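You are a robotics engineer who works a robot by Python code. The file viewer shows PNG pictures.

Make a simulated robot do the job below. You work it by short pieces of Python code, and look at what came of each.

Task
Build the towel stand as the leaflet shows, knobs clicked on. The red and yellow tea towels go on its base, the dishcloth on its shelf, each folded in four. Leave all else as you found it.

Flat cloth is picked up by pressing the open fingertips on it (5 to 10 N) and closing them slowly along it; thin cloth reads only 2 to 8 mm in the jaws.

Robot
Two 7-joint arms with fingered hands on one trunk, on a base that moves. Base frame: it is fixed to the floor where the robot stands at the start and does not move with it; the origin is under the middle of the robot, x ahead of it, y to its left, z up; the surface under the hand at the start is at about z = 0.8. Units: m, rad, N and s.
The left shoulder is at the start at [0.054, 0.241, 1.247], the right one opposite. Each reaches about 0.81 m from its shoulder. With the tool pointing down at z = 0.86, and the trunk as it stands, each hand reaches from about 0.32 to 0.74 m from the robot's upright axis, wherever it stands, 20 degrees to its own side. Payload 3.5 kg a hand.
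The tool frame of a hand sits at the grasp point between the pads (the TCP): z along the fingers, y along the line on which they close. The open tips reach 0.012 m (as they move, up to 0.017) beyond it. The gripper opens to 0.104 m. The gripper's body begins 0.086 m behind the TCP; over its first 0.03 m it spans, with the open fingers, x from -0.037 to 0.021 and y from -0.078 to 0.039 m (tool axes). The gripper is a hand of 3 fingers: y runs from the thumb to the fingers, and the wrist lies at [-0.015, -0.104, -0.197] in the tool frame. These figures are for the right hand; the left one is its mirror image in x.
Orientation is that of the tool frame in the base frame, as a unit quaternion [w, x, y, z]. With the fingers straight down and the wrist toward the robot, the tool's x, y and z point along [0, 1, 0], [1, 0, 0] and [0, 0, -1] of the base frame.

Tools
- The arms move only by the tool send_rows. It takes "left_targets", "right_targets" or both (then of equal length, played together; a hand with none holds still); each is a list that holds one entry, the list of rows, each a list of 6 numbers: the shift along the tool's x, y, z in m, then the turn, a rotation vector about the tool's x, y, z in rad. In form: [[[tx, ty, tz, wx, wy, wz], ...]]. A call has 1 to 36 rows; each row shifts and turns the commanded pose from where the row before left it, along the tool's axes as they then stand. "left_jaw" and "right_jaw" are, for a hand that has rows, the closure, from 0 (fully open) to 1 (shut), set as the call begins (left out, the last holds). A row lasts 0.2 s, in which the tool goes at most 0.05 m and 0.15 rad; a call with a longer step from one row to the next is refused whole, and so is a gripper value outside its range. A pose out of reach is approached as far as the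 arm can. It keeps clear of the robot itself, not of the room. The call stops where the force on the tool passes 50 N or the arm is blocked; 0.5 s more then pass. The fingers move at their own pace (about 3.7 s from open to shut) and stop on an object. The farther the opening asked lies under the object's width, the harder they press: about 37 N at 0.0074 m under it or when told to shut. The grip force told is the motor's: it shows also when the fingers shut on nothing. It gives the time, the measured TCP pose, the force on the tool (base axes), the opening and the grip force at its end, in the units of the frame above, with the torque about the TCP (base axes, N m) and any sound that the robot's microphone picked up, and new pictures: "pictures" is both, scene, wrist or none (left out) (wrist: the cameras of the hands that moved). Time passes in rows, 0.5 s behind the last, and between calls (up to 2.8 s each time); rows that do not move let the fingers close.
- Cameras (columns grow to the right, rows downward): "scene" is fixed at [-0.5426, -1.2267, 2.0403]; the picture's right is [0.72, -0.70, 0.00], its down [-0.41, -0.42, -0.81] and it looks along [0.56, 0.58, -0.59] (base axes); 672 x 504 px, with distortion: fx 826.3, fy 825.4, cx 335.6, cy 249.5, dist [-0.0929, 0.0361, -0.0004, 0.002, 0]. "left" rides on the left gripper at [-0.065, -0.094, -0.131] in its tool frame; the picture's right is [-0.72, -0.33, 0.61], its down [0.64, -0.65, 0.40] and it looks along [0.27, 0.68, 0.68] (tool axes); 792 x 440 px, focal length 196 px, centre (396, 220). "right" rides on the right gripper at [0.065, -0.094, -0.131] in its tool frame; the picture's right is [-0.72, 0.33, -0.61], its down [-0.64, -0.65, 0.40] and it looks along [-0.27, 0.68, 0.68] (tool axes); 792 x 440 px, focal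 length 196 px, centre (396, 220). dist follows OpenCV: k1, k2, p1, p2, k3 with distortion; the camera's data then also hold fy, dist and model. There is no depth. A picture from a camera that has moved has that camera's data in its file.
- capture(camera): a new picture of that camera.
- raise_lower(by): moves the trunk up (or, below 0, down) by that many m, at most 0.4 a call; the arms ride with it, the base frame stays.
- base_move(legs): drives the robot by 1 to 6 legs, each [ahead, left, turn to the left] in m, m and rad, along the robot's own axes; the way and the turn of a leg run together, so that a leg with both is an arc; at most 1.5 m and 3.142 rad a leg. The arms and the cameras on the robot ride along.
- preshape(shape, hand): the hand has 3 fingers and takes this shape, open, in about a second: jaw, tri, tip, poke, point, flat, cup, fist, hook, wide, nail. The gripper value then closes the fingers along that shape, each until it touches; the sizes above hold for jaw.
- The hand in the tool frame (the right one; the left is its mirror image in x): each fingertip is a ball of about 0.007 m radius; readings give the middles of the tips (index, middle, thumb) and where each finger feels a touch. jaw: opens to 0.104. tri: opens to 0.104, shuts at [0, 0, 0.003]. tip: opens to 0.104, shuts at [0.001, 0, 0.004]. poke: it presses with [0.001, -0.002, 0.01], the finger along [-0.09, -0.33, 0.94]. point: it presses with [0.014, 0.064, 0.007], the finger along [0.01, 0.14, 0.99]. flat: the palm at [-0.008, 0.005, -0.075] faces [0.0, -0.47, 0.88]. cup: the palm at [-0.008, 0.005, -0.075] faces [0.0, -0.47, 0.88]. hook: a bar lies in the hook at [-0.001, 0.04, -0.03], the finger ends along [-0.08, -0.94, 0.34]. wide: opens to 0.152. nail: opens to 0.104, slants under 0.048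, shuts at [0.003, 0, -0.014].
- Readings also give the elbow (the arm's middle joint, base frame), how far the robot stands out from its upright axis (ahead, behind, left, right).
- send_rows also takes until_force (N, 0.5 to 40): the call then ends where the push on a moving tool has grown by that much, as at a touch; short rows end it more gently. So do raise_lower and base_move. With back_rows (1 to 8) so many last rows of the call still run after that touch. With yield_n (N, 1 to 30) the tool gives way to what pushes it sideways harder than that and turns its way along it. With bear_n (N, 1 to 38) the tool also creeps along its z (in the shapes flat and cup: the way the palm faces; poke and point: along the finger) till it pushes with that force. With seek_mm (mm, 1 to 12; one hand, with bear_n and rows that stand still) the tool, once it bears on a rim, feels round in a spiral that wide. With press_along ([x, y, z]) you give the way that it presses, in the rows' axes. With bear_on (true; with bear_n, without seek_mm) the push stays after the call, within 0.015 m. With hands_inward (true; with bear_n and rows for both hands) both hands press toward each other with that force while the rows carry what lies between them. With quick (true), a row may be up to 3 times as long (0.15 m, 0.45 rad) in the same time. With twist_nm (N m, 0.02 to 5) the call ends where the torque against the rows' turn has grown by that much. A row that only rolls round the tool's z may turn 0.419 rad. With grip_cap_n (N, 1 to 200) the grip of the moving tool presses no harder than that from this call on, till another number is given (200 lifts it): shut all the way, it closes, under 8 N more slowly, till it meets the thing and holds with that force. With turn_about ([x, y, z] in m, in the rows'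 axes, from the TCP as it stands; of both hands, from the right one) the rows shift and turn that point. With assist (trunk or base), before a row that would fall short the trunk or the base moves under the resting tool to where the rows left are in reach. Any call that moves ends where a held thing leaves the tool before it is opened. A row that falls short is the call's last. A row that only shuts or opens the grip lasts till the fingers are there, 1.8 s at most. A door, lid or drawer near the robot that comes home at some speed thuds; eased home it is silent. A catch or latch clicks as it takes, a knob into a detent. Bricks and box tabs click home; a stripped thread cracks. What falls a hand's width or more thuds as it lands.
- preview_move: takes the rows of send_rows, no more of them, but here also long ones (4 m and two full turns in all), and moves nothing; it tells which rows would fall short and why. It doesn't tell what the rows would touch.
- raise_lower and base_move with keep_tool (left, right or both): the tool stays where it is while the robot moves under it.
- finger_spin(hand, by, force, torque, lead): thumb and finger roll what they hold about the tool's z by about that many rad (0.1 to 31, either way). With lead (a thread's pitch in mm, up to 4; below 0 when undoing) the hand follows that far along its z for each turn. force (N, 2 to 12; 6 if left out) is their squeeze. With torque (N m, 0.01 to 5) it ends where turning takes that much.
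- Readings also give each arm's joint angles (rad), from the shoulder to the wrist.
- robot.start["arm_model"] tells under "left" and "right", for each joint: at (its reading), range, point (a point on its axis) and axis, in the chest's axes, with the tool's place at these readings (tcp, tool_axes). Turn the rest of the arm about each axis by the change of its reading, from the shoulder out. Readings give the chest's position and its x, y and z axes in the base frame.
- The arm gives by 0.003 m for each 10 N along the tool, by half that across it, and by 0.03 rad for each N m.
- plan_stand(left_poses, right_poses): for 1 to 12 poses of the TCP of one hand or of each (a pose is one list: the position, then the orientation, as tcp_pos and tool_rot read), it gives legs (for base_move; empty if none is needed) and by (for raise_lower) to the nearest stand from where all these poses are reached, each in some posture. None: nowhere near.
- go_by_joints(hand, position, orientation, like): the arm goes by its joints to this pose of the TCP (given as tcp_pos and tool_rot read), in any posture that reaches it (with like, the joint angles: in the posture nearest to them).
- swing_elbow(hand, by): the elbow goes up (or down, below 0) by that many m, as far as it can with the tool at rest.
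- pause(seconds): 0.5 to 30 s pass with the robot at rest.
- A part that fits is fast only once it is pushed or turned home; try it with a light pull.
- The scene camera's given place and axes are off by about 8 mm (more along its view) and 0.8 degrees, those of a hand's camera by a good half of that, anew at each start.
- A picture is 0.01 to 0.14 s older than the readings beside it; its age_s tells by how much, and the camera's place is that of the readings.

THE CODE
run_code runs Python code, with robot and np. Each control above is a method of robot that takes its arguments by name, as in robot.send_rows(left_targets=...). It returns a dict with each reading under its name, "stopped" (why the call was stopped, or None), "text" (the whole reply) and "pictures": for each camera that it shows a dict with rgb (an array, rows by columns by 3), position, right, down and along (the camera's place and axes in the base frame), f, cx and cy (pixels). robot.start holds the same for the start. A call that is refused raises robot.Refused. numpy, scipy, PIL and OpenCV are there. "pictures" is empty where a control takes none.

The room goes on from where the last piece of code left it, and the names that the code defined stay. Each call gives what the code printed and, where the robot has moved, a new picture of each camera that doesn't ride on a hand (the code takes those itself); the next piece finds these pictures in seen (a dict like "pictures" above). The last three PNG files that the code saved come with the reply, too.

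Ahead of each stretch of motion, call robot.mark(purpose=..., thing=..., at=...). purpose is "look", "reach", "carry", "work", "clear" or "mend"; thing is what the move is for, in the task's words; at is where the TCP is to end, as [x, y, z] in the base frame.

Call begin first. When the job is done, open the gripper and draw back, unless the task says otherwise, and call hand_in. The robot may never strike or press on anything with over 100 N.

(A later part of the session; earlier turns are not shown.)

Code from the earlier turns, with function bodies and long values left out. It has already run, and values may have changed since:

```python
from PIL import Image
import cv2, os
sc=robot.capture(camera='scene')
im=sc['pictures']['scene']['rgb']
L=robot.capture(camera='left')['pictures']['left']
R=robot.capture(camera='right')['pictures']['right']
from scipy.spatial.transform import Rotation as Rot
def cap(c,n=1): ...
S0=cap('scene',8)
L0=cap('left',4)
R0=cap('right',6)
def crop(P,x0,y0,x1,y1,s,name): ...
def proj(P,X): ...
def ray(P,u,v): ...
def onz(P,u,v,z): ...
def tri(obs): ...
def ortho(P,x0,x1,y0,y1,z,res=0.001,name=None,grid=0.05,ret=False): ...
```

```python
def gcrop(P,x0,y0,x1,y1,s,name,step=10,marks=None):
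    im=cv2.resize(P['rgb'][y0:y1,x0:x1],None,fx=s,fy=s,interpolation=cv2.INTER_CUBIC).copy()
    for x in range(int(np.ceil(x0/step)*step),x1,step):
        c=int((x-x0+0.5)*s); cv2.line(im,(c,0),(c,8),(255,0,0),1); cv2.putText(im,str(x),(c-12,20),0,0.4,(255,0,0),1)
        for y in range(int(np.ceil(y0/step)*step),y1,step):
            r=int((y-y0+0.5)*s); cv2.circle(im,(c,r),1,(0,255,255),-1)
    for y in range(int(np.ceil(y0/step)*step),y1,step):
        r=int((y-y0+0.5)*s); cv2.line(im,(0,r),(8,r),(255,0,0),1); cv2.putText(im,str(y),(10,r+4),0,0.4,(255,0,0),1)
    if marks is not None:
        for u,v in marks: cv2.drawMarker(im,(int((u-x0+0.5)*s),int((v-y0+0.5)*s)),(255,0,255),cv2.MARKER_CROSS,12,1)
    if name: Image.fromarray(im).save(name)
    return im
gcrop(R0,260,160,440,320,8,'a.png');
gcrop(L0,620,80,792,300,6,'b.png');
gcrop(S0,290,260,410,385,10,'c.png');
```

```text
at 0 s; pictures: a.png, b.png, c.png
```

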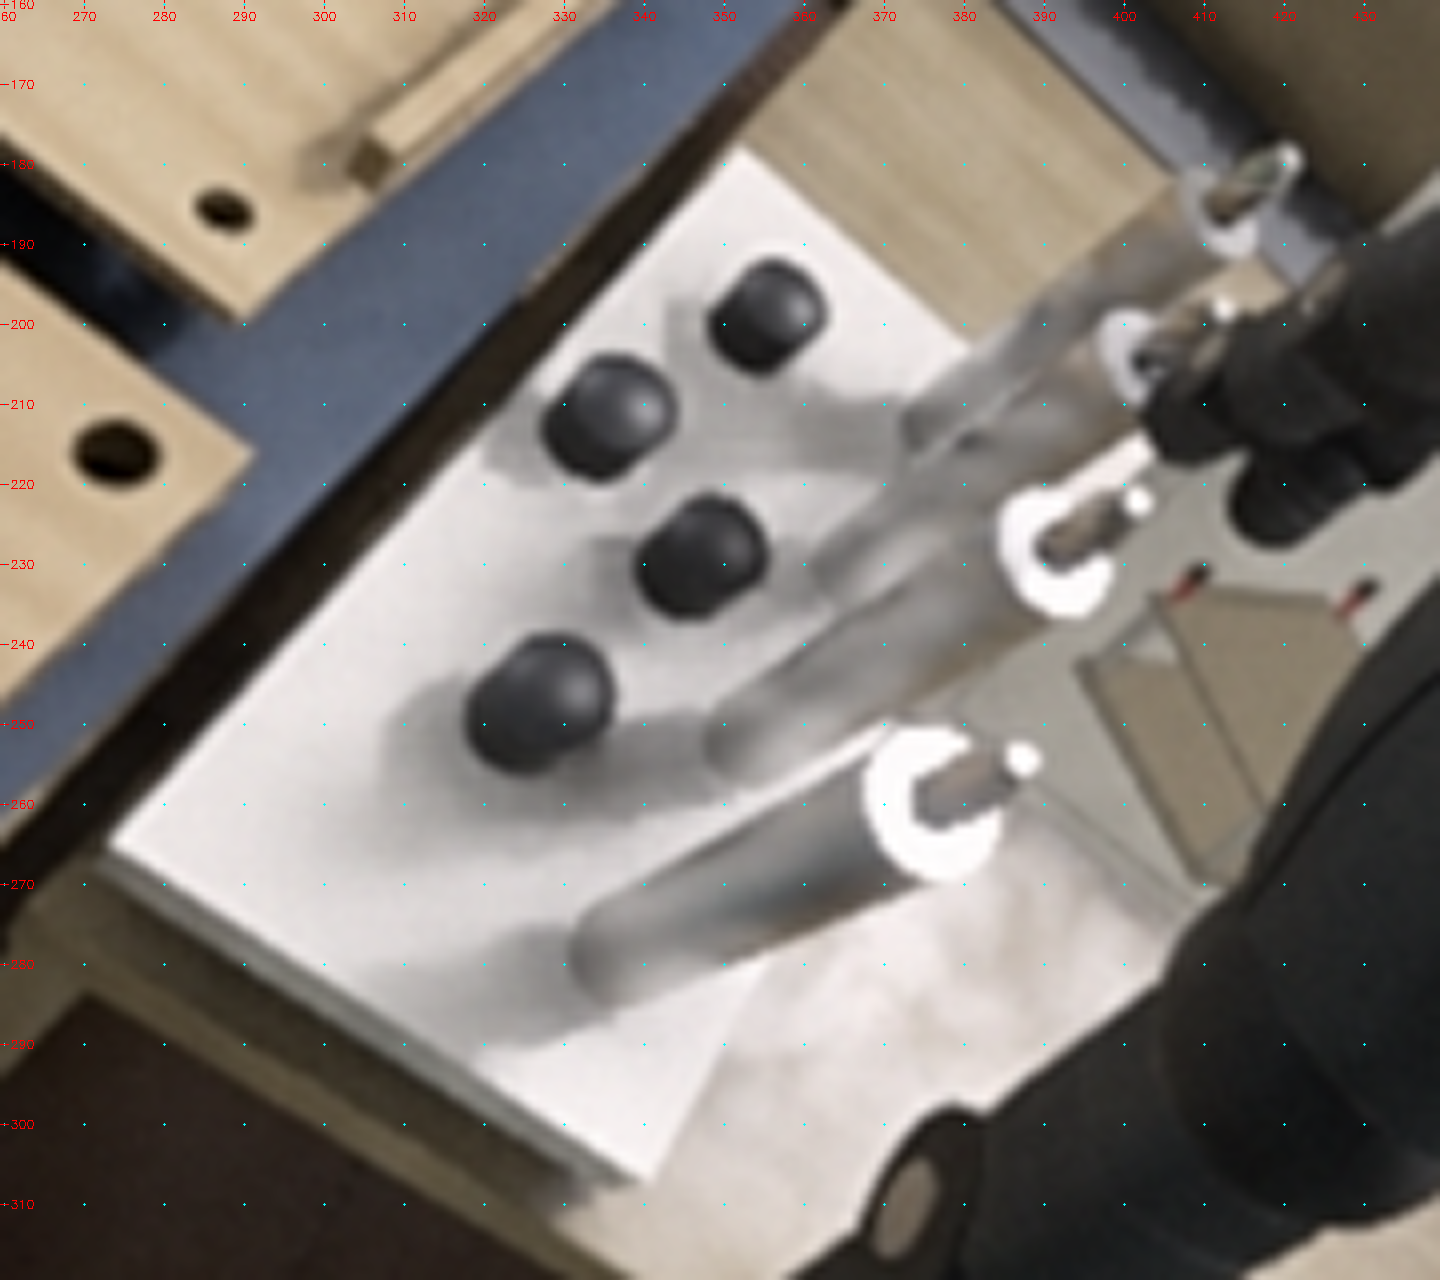

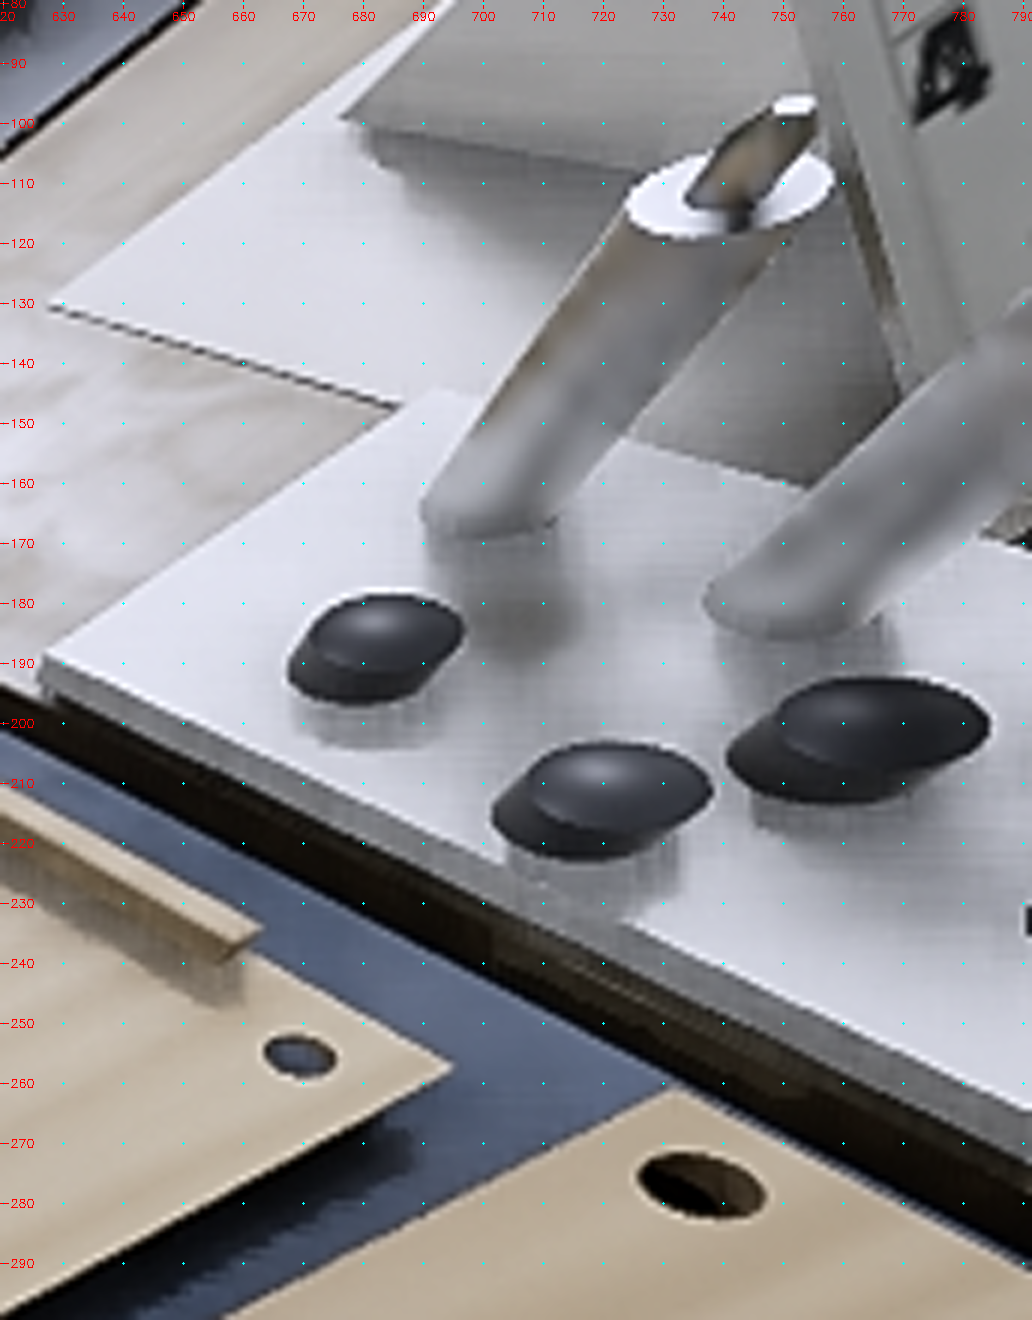

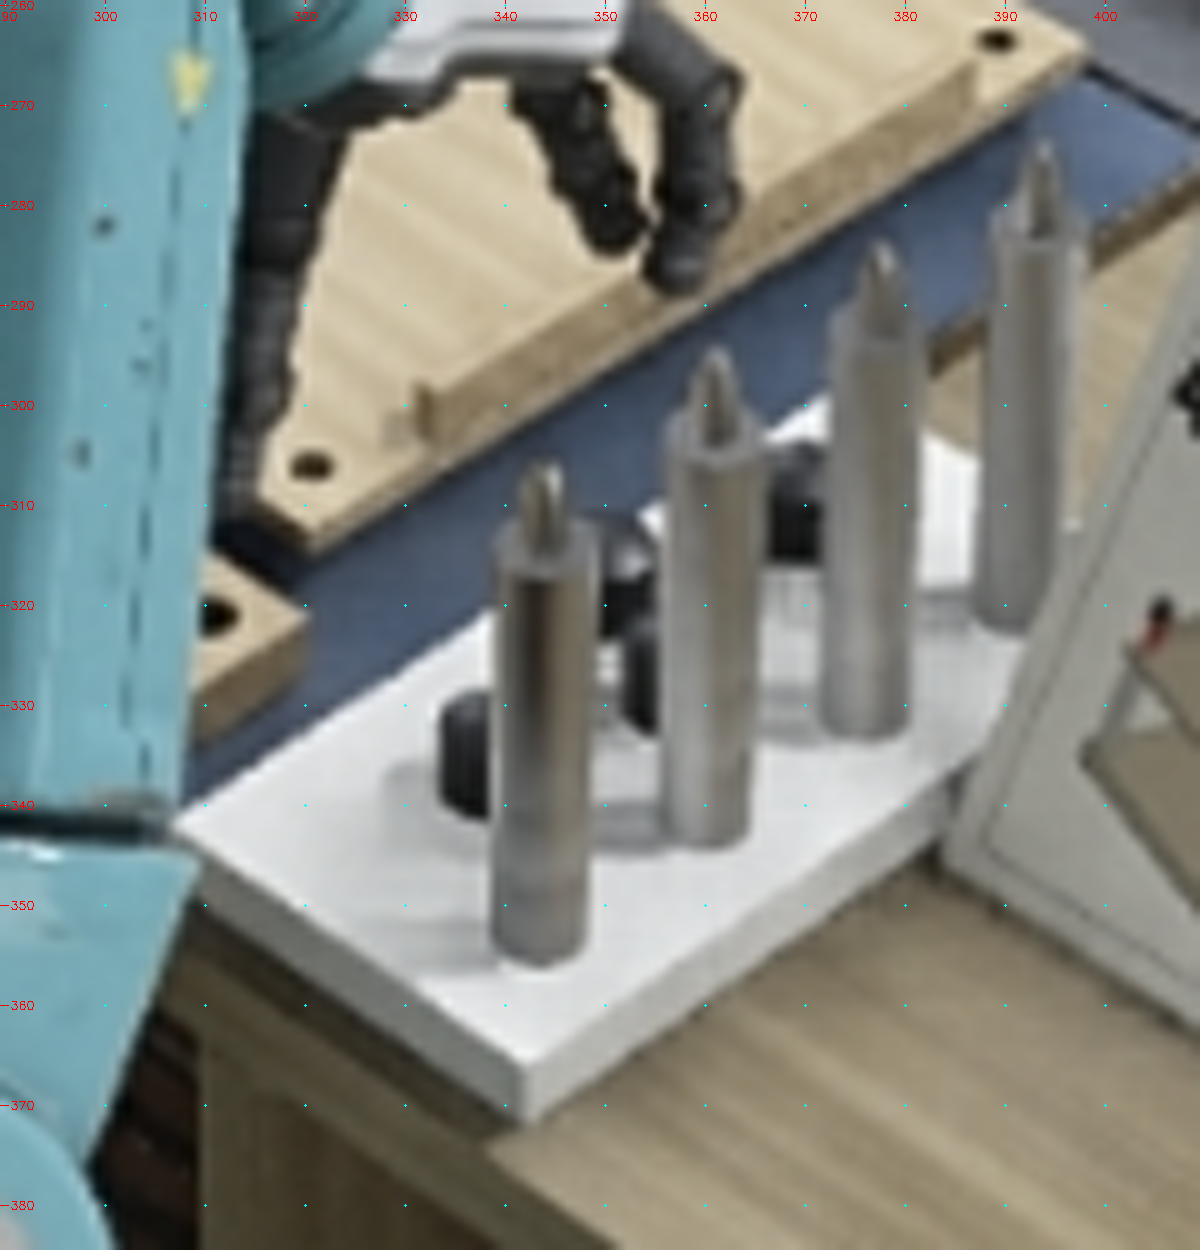

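```python
from scipy import ndimage as ndi
from scipy.optimize import least_squares
def blob(P,u,v,r=8,frac=0.5):
    x0=max(int(u)-r,0);y0=max(int(v)-r,0)
    w=P['rgb'][y0:int(v)+r+1,x0:int(u)+r+1].astype(float)
    s=8; W=cv2.resize(w,None,fx=s,fy=s,interpolation=cv2.INTER_CUBIC)[...,0]
    bg=np.percentile(W,70); c=(int((v-y0+.5)*s),int((u-x0+.5)*s))
    mn=W[max(c[0]-2*s,0):c[0]+2*s,max(c[1]-2*s,0):c[1]+2*s].min()
    m=W<bg-(bg-mn)*(1-frac)*0.8
    lab,n=ndi.label(m); best=None
    cs=ndi.center_of_mass(m,lab,range(1,n+1))
    i=int(np.argmin([np.hypot(a-c[0],b-c[1]) for a,b in cs]))
    mm=ndi.binary_fill_holes(lab==i+1); a,b=ndi.center_of_mass(mm)
    return (x0+(b+.5)/s-.5, y0+(a+.5)/s-.5)
OBS=[]
def add(name,cam,P,u,v,sig=0.4): OBS.append((name,cam,P,u,v,sig))
for n,(u,v),r in [('sNR',(669.3,255.5),9),('sFR',(539.5,178),5),('sFL',(438,257),4),('sNL',(497.5,352.3),6),('bFR',(736.3,277),14),('bFL',(529.3,380),8)]:
    b=blob(L0,u,v,r); print(n,np.round(b,2)); add(n,'left',L0,*b,0.3)
for n,(u,v),r in [('sNR',(287.5,185.6),7),('sFR',(356.3,132.3),4),('sFL',(233.3,11.6),6),('bFR',(274,216.3),8)]:
    b=blob(R0,u,v,r); print(n,np.round(b,2)); add(n,'right',R0,*b,0.3)
for n,(u,v),r in [('sNR',(320.5,306),4),('sFR',(389,263.4),4),('sFL',(303.3,215),4),('sNL',(235.3,251),4),('bFL',(224,263.6),4)]:
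    b=blob(S0,u,v,r); print(n,np.round(b,2)); add(n,'scene',S0,*b,0.3)
for n,uv in dict(p1t=(387.3,254.3),p2t=(401.7,222),p3t=(412.4,198),p4t=(420.6,179.3),p1s=(376,259.8),p2s=(391.6,228.5),hNL=(273,265),hNR=(340.7,307),hFL=(352,177.8),bcFR=(291.5,216.2),scNR=(290.3,198.7)).items(): add(n,'right',R0,*uv,0.5)
for n,uv in dict(p4t=(751.8,97),p4s=(741,111.8),hFL=(626.5,188.5),bcFR=(732,260.8),scNR=(695,257.2)).items(): add(n,'left',L0,*uv,0.5)
for n,uv in dict(p1t=(344,306),p2t=(361,294.7),p3t=(377.6,284.2),p4t=(393.7,274.2),p1s=(344,313.6),p2s=(361,302.6),p4s=(393.4,281),hNL=(306.6,341.8),hNR=(342,365.6),bcFR=(320.2,321.2),scNR=(320.7,313)).items(): add(n,'scene',S0,*uv,0.5)
CAL={c:np.zeros(6) for c in ('scene','left','right')}
def corr(P,d):
    Q=dict(P); M=np.stack([P['right'],P['down'],P['along']],1)
    U,_,Vt=np.linalg.svd(M); M=U@Vt
    Q['position']=np.array(P['position'])+M@d[:3]; M2=M@Rot.from_rotvec(d[3:]).as_matrix()
    Q['right'],Q['down'],Q['along']=M2.T; return Q
PTS={}; KNOWN={}; EXTRA=[]
def ba(verbose=True):
    names=sorted({o[0] for o in OBS}); names=[n for n in names if sum(o[0]==n for o in OBS)>1 or n in KNOWN]
    x0=[*CAL['scene'],*CAL['left'],*CAL['right']]
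    for n in names:
        if n in PTS: x0+=list(PTS[n])
        elif n in KNOWN: x0+=list(KNOWN[n][0])
        else: x0+=list(tri([(corr(o[2],CAL[o[1]]),o[3],o[4]) for o in OBS if o[0]==n])[0])
    ci={'scene':0,'left':6,'right':12}; idx={n:18+3*i for i,n in enumerate(names)}
    obs=[o for o in OBS if o[0] in idx]
    def f(x):
        r=[x[0:3]/[.008,.008,.016],x[3:6]/.010,x[6:9]/.004,x[9:12]/.006,x[12:15]/.004,x[15:18]/.006]
        cache={}
        for n,c,P,u,v,s in obs:
            if id(P) not in cache: cache[id(P)]=corr(P,x[ci[c]:ci[c]+6])
            r.append((proj(cache[id(P)],x[idx[n]:idx[n]+3])[0][0]-[u,v])/s)
        for n,(p,s) in KNOWN.items():
            if n in idx: r.append((x[idx[n]:idx[n]+3]-p)/s)
        pts={n:x[i:i+3] for n,i in idx.items()}
        for e in EXTRA: r.append(np.atleast_1d(e(pts)))
        return np.concatenate(r)
    s=least_squares(f,np.array(x0),loss='soft_l1',f_scale=2,x_scale=0.01)
    for c in ci: CAL[c]=s.x[ci[c]:ci[c]+6]
    cov=np.linalg.inv(s.jac.T@s.jac); sd=np.sqrt(np.diag(cov))
    for n in names: PTS[n]=s.x[idx[n]:idx[n]+3]
    if verbose:
        for c in ci: print(c,np.round(CAL[c],4),np.round(sd[ci[c]:ci[c]+6],4))
        for n in names:
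            res=[np.linalg.norm(proj(corr(o[2],CAL[o[1]]),PTS[n])[0][0]-o[3:5]) for o in obs if o[0]==n]
            print(n,np.round(PTS[n],4),'sd',np.round(sd[idx[n]:idx[n]+3]*1000,1),'res',np.round(res,1))
np.set_printoptions(suppress=True,linewidth=160)
EXTRA.append(lambda p:[(p[a][2]-p['sNR'][2])/0.0003 for a in ('sFR','sFL','sNL','scNR')])
EXTRA.append(lambda p:[(p[a][2]-p['bFR'][2])/0.0003 for a in ('bFL','bcFR')])
EXTRA.append(lambda p:[(p[a][2]-p['p1t'][2])/0.0003 for a in ('p2t','p3t','p4t')])
ba()
```

```text
sNR [669.51 255.56]
sFR [539.24 177.99]
sFL [437.84 256.94]
sNL [497.43 351.74]
bFR [736.41 277.22]
bFL [528.83 380.08]
sNR [287.6  185.96]
sFR [356.36 132.13]
sFL [233.12  11.91]
bFR [274.12 216.31]
sNR [320.73 306.19]
sFR [389.25 263.64]
sFL [303.37 215.19]
sNL [235.25 250.87]
bFL [223.87 263.78]
scene [-0.0025 -0.0015  0.0019  0.0181  0.0057 -0.0032] [0.0059 0.005  0.0139 0.0024 0.0033 0.0034]
left [-0.001  -0.0005 -0.0023 -0.0034  0.0034 -0.0012] [0.0033 0.0031 0.0032 0.0043 0.0048 0.0042]
right [-0.0009  0.0007  0.0027 -0.0022  0.0006 -0.0036] [0.003  0.0031 0.0031 0.0033 0.0036 0.003 ]
bFL [0.4221 0.1522 0.8237] sd [3.5 4.1 4.6] res [0. 0.]
bFR [ 0.4272 -0.1592  0.8237] sd [3.4 3.2 4.6] res [0. 0.]
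bcFR [ 0.4434 -0.1748  0.8237] sd [3.4 3.2 4.6] res [0.1 0.1 0.1]
hFL [ 0.594  -0.1998  0.8228] sd [4.1 3.5 4.9] res [0.1 0.1]
hNL [ 0.3735 -0.2037  0.8224] sd [3.3 3.2 4.9] res [0.1 0.3]
hNR [ 0.3758 -0.3132  0.8236] sd [3.3 3.5 4.7] res [0. 0.]
p1s [ 0.4064 -0.2861  0.9332] sd [3.3 3.4 4. ] res [0.2 0.3]
p1t [ 0.4066 -0.2863  0.9548] sd [3.2 3.4 3.8] res [0.1 0.2]
p2s [ 0.4584 -0.2856  0.9338] sd [3.5 3.4 4. ] res [0.  0.1]
p2t [ 0.4586 -0.2853  0.9549] sd [3.4 3.4 3.8] res [0.1 0.2]
p3t [ 0.5103 -0.2846  0.9549] sd [3.6 3.5 3.8] res [0.1 0.1]
p4s [ 0.5623 -0.2827  0.9342] sd [3.7 3.6 4. ] res [0.3 0.6]
p4t [ 0.5626 -0.2838  0.9548] sd [3.7 3.5 3.8] res [0.2 0.1 0.2]
sFL [0.714  0.1769 0.8256] sd [5.  4.6 4.6] res [0.  0.  0.1]
sFR [ 0.718  -0.1348  0.8257] sd [4.8 3.5 4.6] res [0.2 0.1 0.1]
sNL [0.4753 0.1732 0.8257] sd [3.6 4.3 4.6] res [0.1 0.2]
sNR [ 0.4795 -0.1382  0.8256] sd [3.5 3.2 4.6] res [0.  0.1 0. ]
scNR [ 0.4643 -0.1549  0.8256] sd [3.5 3.2 4.6] res [0.3 0.3 0.6]
at 0 s; pictures: none, as the robot has not moved
```

```python
from scipy.spatial.transform import Slerp
ST=dict(robot.start)
def C(P,c): return corr(P,CAL[c])
def q2R(q): return Rot.from_quat([q[1],q[2],q[3],q[0]]).as_matrix()
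def R2q(R): q=Rot.from_matrix(R).as_quat(); return [float(q[3]),float(q[0]),float(q[1]),float(q[2])]
def RD(yaw,pitch=0,roll=0):
    # yaw: heading of tool y (deg); pitch>0: fingers tip forward along that heading; roll>0: fingers tip toward tool x
    a=np.radians(yaw); y=np.array([np.cos(a),np.sin(a),0]); z=np.array([0,0,-1.]); M=np.stack([np.cross(y,z),y,z],1)
    return M@Rot.from_rotvec([-np.radians(pitch),0,0]).as_matrix()@Rot.from_rotvec([0,np.radians(roll),0]).as_matrix()
def pose(h): return np.array(ST[h+'_tcp_pos'],float), q2R(ST[h+'_tool_rot'])
def upd(r,show=True,hs=('left','right')):
    for k,v in r.items():
        if k not in('pictures',): ST[k]=v
    if show:
        print('t',r.get('time'),'stopped:',r.get('stopped'))
        for h in hs:
            p,R=pose(h); print(' ',h,np.round(p,4),'yaw %.1f'%np.degrees(np.arctan2(R[1,1],R[0,1])),'z',np.round(R[:,2],2),'F',ST[h+'_wrist_force'],'w',ST[h+'_width'],'g',ST[h+'_grip_force'])
        known=('time','left_','right_','trunk','robot x','stands','chest')
        ex=[l for l in r['text'].split('\n') if l and (not l.startswith(known) or 'touch' in l or 'feel' in l or 'mean' in l)]
        if ex: print('  |',' | '.join(ex))
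    return r
def dense(start,wps,blend=0.04,n=60):
    Ps=[start[0]]+[np.array(w[0],float) for w in wps]; Rs=[start[1]]
    for w in wps: Rs.append(Rs[-1] if w[1] is None else w[1])
    return Ps,Rs
def plan(starts,wpss,v=0.045,w=0.135,blend=0.04,ease=True,nrows=None):
    # starts/wpss: dict by hand; all hands have the same number of waypoints, passed together
    D={h:dense(starts[h],wpss[h]) for h in wpss}; K=len(next(iter(wpss.values())))
    T=[0]
    for k in range(K):
        T.append(T[-1]+max(1e-3,max(max(np.linalg.norm(P[k+1]-P[k])/v,Rot.from_matrix(R[k].T@R[k+1]).magnitude()/w) for P,R in D.values())))
    T=np.array(T); tot=T[-1]
    N=nrows or max(1,int(np.ceil(tot+(1.5 if ease and tot>1.5 else 0)-1e-6)))
    if ease and N>=4:
        vel=np.ones(N); vel[0]=vel[-1]=0.42; vel[1]=vel[-2]=0.85
    else: vel=np.ones(N)
    s=np.cumsum(vel)/vel.sum()*tot; out={}
    b=blend/v
    for h,(P,R) in D.items():
        P=np.array(P); sl=Slerp(T,Rot.from_matrix(np.array(R))); L=[]
        for t in s:
            bb=min(b,t,tot-t); ts=np.clip(t+np.linspace(-bb,bb,9),0,tot)
            p=np.array([np.interp(ts,T,P[:,i]).mean() for i in range(3)])
            L.append((p,sl(ts).mean().as_matrix()))
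        out[h]=L
    return out
def torows(start,L):
    p,R=start; rows=[]
    for q,Q in L:
        rows.append([float(x) for x in np.r_[R.T@(q-p),Rot.from_matrix(R.T@Q).as_rotvec()]]); p,R=q,Q
    return rows
def mv(left=None,right=None,v=0.045,w=0.135,blend=0.04,ease=True,hold=0,preview=False,nrows=None,show=True,**kw):
    wp={h:x for h,x in (('left',left),('right',right)) if x is not None}
    st={h:pose(h) for h in wp}; L=plan(st,wp,v,w,blend,ease,nrows)
    rows={h:torows(st[h],L[h])+[[0.]*6]*hold for h in wp}; N=len(next(iter(rows.values())))
    if preview:
        r=robot.preview_move(**{h+'_targets':[rows[h][:36]] for h in wp}); print(N,'rows:',r['text']); return r
    for i in range(0,N,36):
        r=robot.send_rows(**{h+'_targets':[rows[h][i:i+36]] for h in wp},**kw)
        upd(r,show and (i+36>=N or r['stopped']),tuple(wp))
        if r['stopped']: break
    return r
def still(h,n,**kw):
    hs=('left','right') if h=='both' else (h,)
    return upd(robot.send_rows(**{x+'_targets':[[[0.]*6]*n] for x in hs},**kw),True,hs)
def jaw(wd): return float(np.clip(1-wd/0.104,0,1))
AM=robot.start['arm_model']
def fk(h,q,ch=None):
    m=AM[h]; Rm=np.eye(3); t=np.zeros(3); pts=[]
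    for i in range(7):
        a=np.array(m['axis'][i]); p=np.array(m['point'][i]); pts.append(Rm@p+t)
        Ri=Rot.from_rotvec(a/np.linalg.norm(a)*(q[i]-m['at'][i])).as_matrix()
        t=t+Rm@(p-Ri@p); Rm=Rm@Ri
    cp,cR=ch if ch else (np.array(ST['chest position']),np.array(ST['chest axes']).T)
    return cp+cR@(Rm@np.array(m['tcp'])+t), cR@Rm@np.array(m['tool_axes']).T, (cR@np.array(pts).T).T+cp
print(fk('right',ST['right_joint angles']))
def ik(h,p,R,q0=None,ch=None):
    q0=np.array(ST[h+'_joint angles'] if q0 is None else q0,float); rg=np.array(AM[h]['range']); lo,hi=rg[:,0]+.03,rg[:,1]-.03
    def f(q):
        a,B,_=fk(h,q,ch); return np.r_[(a-p)*100,Rot.from_matrix(R.T@B).as_rotvec()*30,(q-q0)*0.05]
    s=least_squares(f,np.clip(q0,lo+1e-3,hi-1e-3),bounds=(lo,hi)); a,B,pts=fk(h,s.x,ch)
    return s.x,np.linalg.norm(a-p),Rot.from_matrix(R.T@B).magnitude(),pts
Sc,Lc,Rc=C(S0,'scene'),C(L0,'left'),C(R0,'right')
print('leaflet top-left',tri([(Sc,435.3,222),(Rc,498.5,126)]))
print('leaflet bottom-left',onz(Sc,384,346,0.803), 'bottom-right',onz(Sc,543,445,0.803))
print('near hole guess / table corner',onz(Sc,224.5,399,0.803))
ch=(np.array(ST['chest position'])+[-0.11,0,0],np.array(ST['chest axes']).T)
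for n,p,y in [('p1',(0.4065,-0.286,0.91),60),('p3',(0.51,-0.285,0.91),50),('p4',(0.5626,-0.284,0.91),25),('bFL',(0.422,0.152,0.91),60),('bNL',(0.183,0.148,0.91),80),('bNR',(0.188,-0.163,0.91),60),('bFR',(0.427,-0.159,0.91),25)]:
    q,e,ea,pts=ik('right',np.array(p),RD(y),None,ch); print(n,np.round(q,2),round(e,4),round(ea,3),'elbow',np.round(pts[3],2))
```

```text
(array([ 0.3824036 , -0.27685943,  0.99142855]), array([[-0.00182981,  0.99993183,  0.00038061],
       [ 1.00000021,  0.00177665,  0.00012513],
       [ 0.00010386,  0.00037975, -0.99993196]]), array([[ 0.054308  , -0.1735    ,  1.24709   ],
       [ 0.054308  , -0.2405    ,  1.24709   ],
       [ 0.06162016, -0.28785711,  1.17028129],
       [ 0.10712663, -0.39848918,  0.99403186],
       [ 0.17830596, -0.37065656,  1.04806953],
       [ 0.27786509, -0.29216337,  1.18855608],
       [ 0.31104729, -0.29218497,  1.14470572]]))
leaflet top-left (array([ 0.6505565 , -0.31664459,  1.0676047 ]), [array([-0.1, -0.4]), array([-0.3,  0.6])])
leaflet bottom-left [ 0.50338042 -0.31780348  0.803     ] bottom-right [ 0.51452521 -0.7335912   0.803     ]
near hole guess / table corner [ 0.14481887 -0.20067707  0.803     ]
p1 [ 0.6   0.45 -0.05  1.48  1.   -1.6  -0.93] 0.0 0.0 elbow [ 0.1  -0.37  1.02]
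p3 [ 0.95  0.32 -0.09  0.92  0.82 -1.41 -0.99] 0.0 0.0 elbow [ 0.18 -0.33  1.08]
p4 [ 1.03  0.26 -0.16  0.79  0.61 -1.15 -0.56] 0.0 0.0 elbow [ 0.2  -0.31  1.1 ]
bFL [ 0.92 -0.37 -0.56  0.91  0.43 -1.17 -0.39] 0.0 0.0 elbow [ 0.16 -0.12  1.08]
bNL [ 0.46 -0.13 -0.98  1.86  0.44 -1.53 -0.23] 0.0 0.0 elbow [ 0.06 -0.18  0.98]
bNR [-0.04  0.61 -0.21  2.46  0.86 -1.45 -0.32] 0.0 0.0 elbow [-0.06 -0.41  1.  ]
bFR [ 0.56  0.28 -0.35  1.74  0.45 -1.42  0.  ] 0.0 0.0 elbow [ 0.1  -0.31  1.  ]
at 0 s; pictures: none, as the robot has not moved
```

```python
robot.mark(purpose="reach",thing="first post of the towel stand",at=[0.4065,-0.286,0.91])
r=upd(robot.base_move(legs=[[-0.11,0,0]],keep_tool='right'))
print(r['text'])
S1=cap('scene',6); L1=cap('left',2); R1=cap('right',4)
crop(S1,40,90,420,420,4,'a.png')
Image.fromarray(L1['rgb']).resize((1584,880),Image.BICUBIC).save('b.png')
```

```text
t 3.1 stopped: None
  left [0.4328 0.1141 1.1753] yaw 0.0 z [-0.  0. -1.] F [0.5, -0.3, -0.6] w 0.1036 g 0.0
  right [ 0.3825 -0.2764  0.9914] yaw 0.1 z [ 0.  0. -1.] F [-0.5, 0.8, 0.1] w 0.1036 g 0.0
time: 3.1
left_tcp_pos: [0.4328, 0.1141, 1.1753]
left_tool_rot: [-0.001, 0.707, 0.707, -0.001]
left_wrist_force: [0.5, -0.3, -0.6]
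left_ft_torque: [0.03, 0.03, 0.0]
left_width: 0.1036
left_grip_force: 0.0
left_shape: jaw
left_fingertips: [[-0.0058, 0.0583, 0.0029], [0.011, 0.0591, 0.0043], [-0.0003, -0.0587, 0.0024]]
left_joint angles: [1.705, 0.511, -1.204, 1.735, 1.063, -1.686, 1.094]
left_elbow: [0.22, 0.365, 1.268]
right_tcp_pos: [0.3825, -0.2764, 0.9914]
right_tool_rot: [0.0, 0.707, 0.708, 0.0]
right_wrist_force: [-0.5, 0.8, 0.1]
right_ft_torque: [-0.13, -0.06, -0.07]
right_width: 0.1036
right_grip_force: 0.0
right_shape: jaw
right_fingertips: [[0.0061, 0.0586, 0.0029], [-0.0116, 0.0596, 0.0042], [0.0002, -0.0587, 0.0024]]
right_joint angles: [0.51, 0.492, -0.154, 2.084, 0.442, -1.733, 0.361]
right_elbow: [0.078, -0.379, 1.013]
trunk travel left (down, up): [-0.343, 0.411]
robot x, y, heading: [-0.1133, 0.0022, 0.0]
stands out: [0.62, 0.24, 0.44, 0.45]
chest position: [-0.0756, 0.0, 1.249]
chest axes: [[0.9954, 0.0, -0.0955], [0.0, 1.0, 0.0], [0.0955, 0.0, 0.9954]]
at 3 s; pictures: scene, a.png, b.png
```

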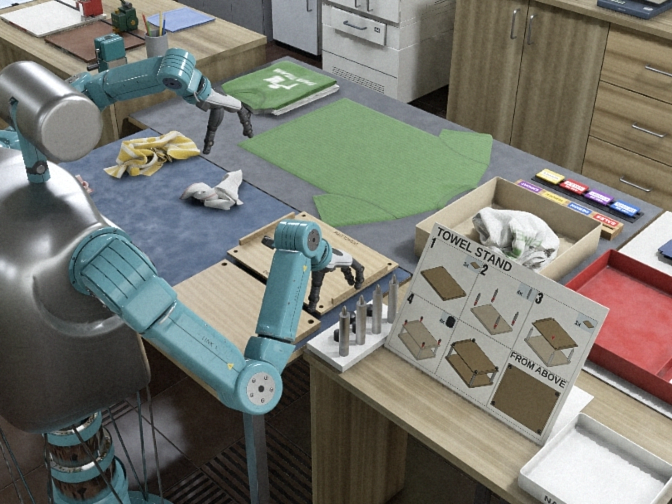

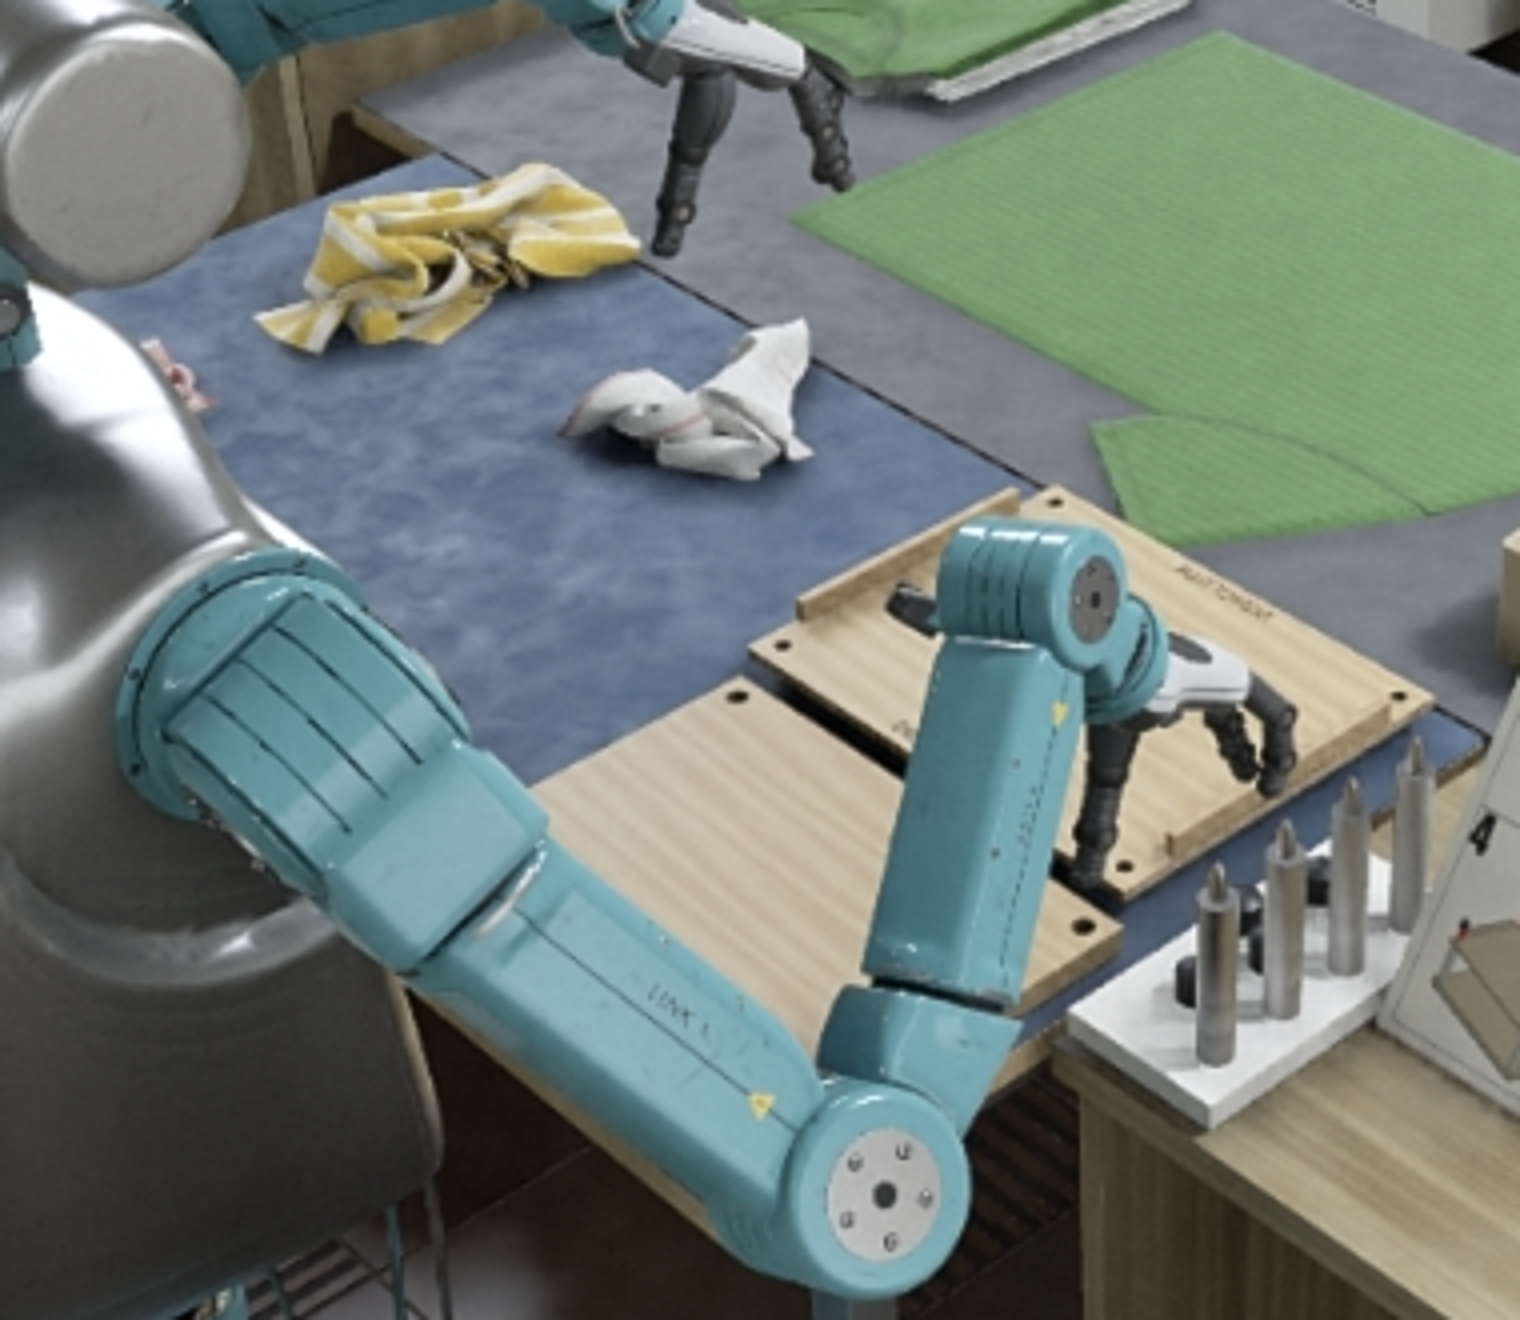

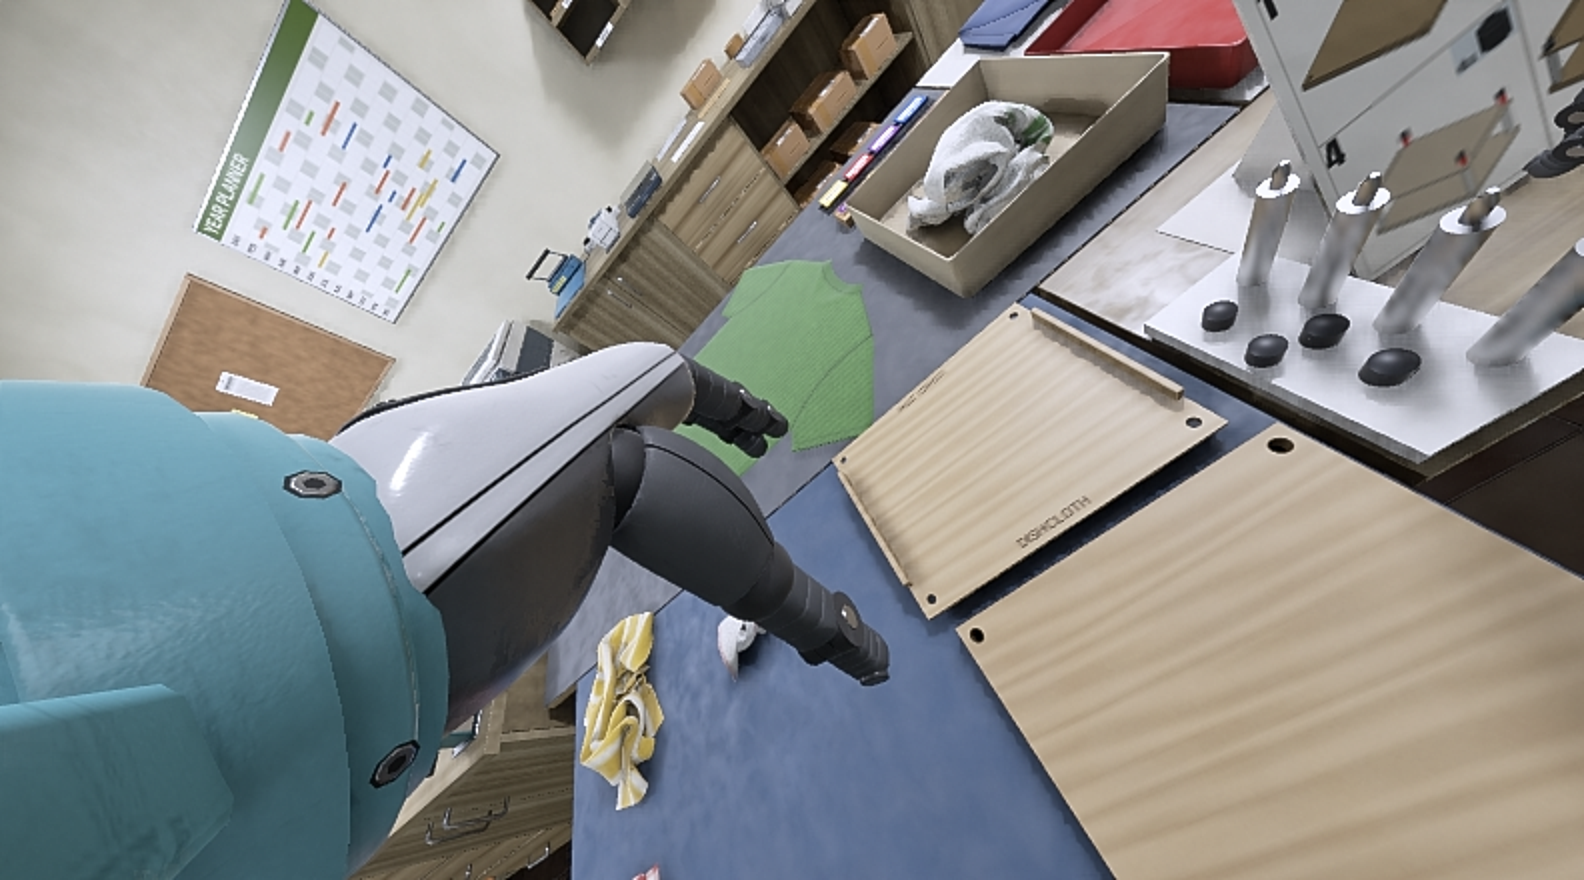

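```python
def auto(P,cam,names,rad=0.016,sig=0.3,show=True):
    for n in names:
        Q=C(P,cam); uv,z=proj(Q,PTS[n]); u,v=uv[0]
        if not(5<u<P['rgb'].shape[1]-5 and 5<v<P['rgb'].shape[0]-5): print(n,'out');continue
        r=int(max(4,np.abs(proj(Q,PTS[n]+np.array([[rad,0,0],[0,rad,0],[rad*.7,rad*.7,0],[rad*.7,-rad*.7,0]]))[0]-uv).max()*0.8))
        b=blob(P,u,v,r); 
        if show: print(n,np.round(np.array(b)-[u,v],2),end='; ')
        if np.hypot(b[0]-u,b[1]-v)<3: add(n,cam,P,*b,sig)
        else: print('REJ',end=' ')
    print()
auto(L1,'left',['sNR','sFR','sFL','sNL','bFR','bFL'])
auto(R1,'right',['sNR','sFR','sFL','bFR'])
auto(S1,'scene',['sNR','sFR','sFL','sNL','bFR','bFL'])
MOUNT={}
for h,P in (('left',L1),('right',R1)):
    p,R=pose(h); MOUNT[h]=(R.T@(P['position']-p), R.T@np.stack([P['right'],P['down'],P['along']],1))
print(MOUNT)
def virt(h,p,R):
    t,M=MOUNT[h]; M=R@M
    return C(dict(position=np.array(p)+R@t,right=M[:,0],down=M[:,1],along=M[:,2],f=195.7,cx=396.,cy=220.),h)
poly=np.array([(0,188),(165,215),(185,200),(320,169),(345,178),(396,208),(385,232),(365,235),(392,275),(447,322),(445,345),(400,335),(305,280),(275,330),(215,380),(175,440),(0,440)],np.int32)
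HM={'left':cv2.fillPoly(np.zeros((440,792),np.uint8),[poly],1)}; HM['right']=HM['left'][:,::-1].copy()
def vis(h,p,R,X):
    uv,z=proj(virt(h,p,R),X); o=[]
    for (u,v),zz in zip(uv,z):
        o.append('out' if zz<=0 or not(0<=u<792 and 0<=v<440) else 'hid' if HM[h][int(v),int(u)] else (int(u),int(v)))
    return o
H4=np.array([(0.427,-0.159,.823),(0.422,0.152,.823),(0.188,-0.163,.823),(0.183,0.148,.823),(0.4065,-0.286,.955),(0.5626,-0.284,.955),(0.3,0.75,.82)])
for p,y in [((0.25,0.36,1.05),-50),((0.25,0.36,1.05),-30),((0.25,0.38,1.0),-40),((0.22,0.38,1.1),-20),((0.22,0.40,1.02),-20)]:
    print(p,y,vis('left',p,RD(y),H4))
mv(left=[((0.25,0.38,1.03),RD(-35))],right=[((0.4065,-0.286,0.985),RD(55))],preview=True);
```

```text
sNR [ 0.16 -0.26]; sFR [ 0.05 -0.54]; sFL [-0.21 -0.13]; sNL [ 0.02 -0.13]; bFR [ 0.23 -0.19]; bFL [ 0.01 -0.13]; 
sNR [-0.1  -0.03]; sFR [-0.12 -0.1 ]; sFL [-0.16 -0.1 ]; bFR [-0.1   0.02]; 
sNR [-0.03 -0.01]; sFR [-0.02  0.09]; sFL [-0.07  0.03]; sNL [ 0.03 -0.15]; bFR [0.04 0.06]; bFL [0.07 0.  ]; 
{'left': (array([-0.0651    , -0.09367332, -0.13183554]), array([[-0.7182    ,  0.6419    ,  0.2687    ],
       [-0.32506065, -0.65085595,  0.68611522],
       [ 0.61532201,  0.40534279,  0.67606179]])), 'right': (array([ 0.0648328 , -0.09390846, -0.1301    ]), array([[-0.72026048, -0.63997879, -0.26746807],
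       [ 0.32528229, -0.65220521,  0.68472264],
       [-0.6127    ,  0.4063    ,  0.6779    ]]))}
(0.25, 0.36, 1.05) -50 [(433, 114), (417, 200), (521, 72), (526, 180), (423, 44), (384, 74), 'out']
(0.25, 0.36, 1.05) -30 [(498, 76), (448, 178), (640, 35), (579, 191), 'out', (453, 10), 'out']
(0.25, 0.38, 1.0) -40 [(457, 75), (424, 170), (573, 21), (551, 155), 'out', (408, 22), 'out']
(0.22, 0.38, 1.1) -20 [(537, 72), (469, 172), (693, 47), (588, 201), 'out', 'out', (360, 411)]
(0.22, 0.4, 1.02) -20 [(538, 32), (462, 145), 'out', (600, 163), 'out', 'out', (335, 414)]
10 rows: every row is in reach
left fingertips at the last pose, as now bent (base frame): [[0.294, 0.342, 1.027], [0.305, 0.355, 1.026], [0.202, 0.414, 1.028]]
right fingertips at the last pose, as now bent (base frame): [[0.435, -0.235, 0.982], [0.449, -0.244, 0.981], [0.373, -0.335, 0.983]]
at 3 s; pictures: scene
```

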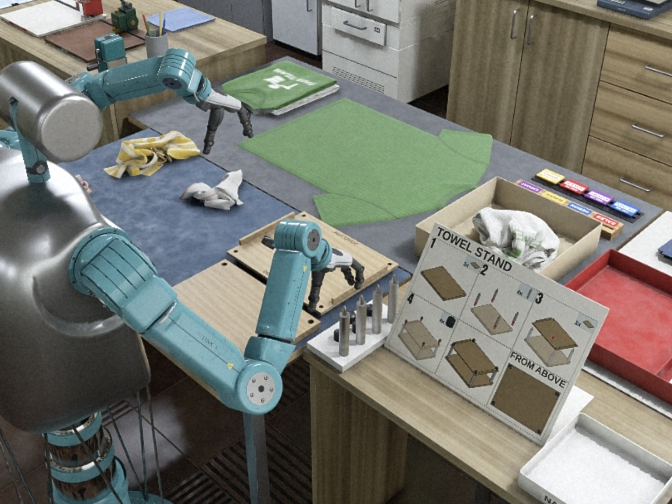

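```python
robot.mark(purpose="reach",thing="first post of the towel stand",at=[0.4065,-0.286,0.91])
mv(left=[((0.25,0.36,1.03),RD(-45))],right=[((0.4065,-0.286,0.975),RD(55))],right_jaw=jaw(0.05))
L2=cap('left',3); R2=cap('right',4)
print(ST['right_fingertips'])
def show(P,name,s=2): Image.fromarray(P['rgb']).resize((int(P['rgb'].shape[1]*s),int(P['rgb'].shape[0]*s)),Image.BICUBIC).save(name)
show(L2,'a.png'); show(R2,'b.png')
```

```text
t 5.6 stopped: None
  left [0.2503 0.36   1.0297] yaw -44.8 z [ 0. -0. -1.] F [0.5, -0.1, -1.1] w 0.1036 g 0.1
  right [ 0.4059 -0.2861  0.975 ] yaw 54.8 z [ 0. -0. -1.] F [-0.4, 0.5, 0.1] w 0.0493 g 0.1
  | left joints allow a turn about the tool's z of: [3.142, -0.873] | right joints allow a turn about the tool's z of: [2.967, -2.269]
[[0.0059, 0.0323, 0.0035], [-0.0105, 0.0321, 0.0027], [-0.0001, -0.0316, 0.0027]]
at 6 s; pictures: scene, a.png, b.png
```

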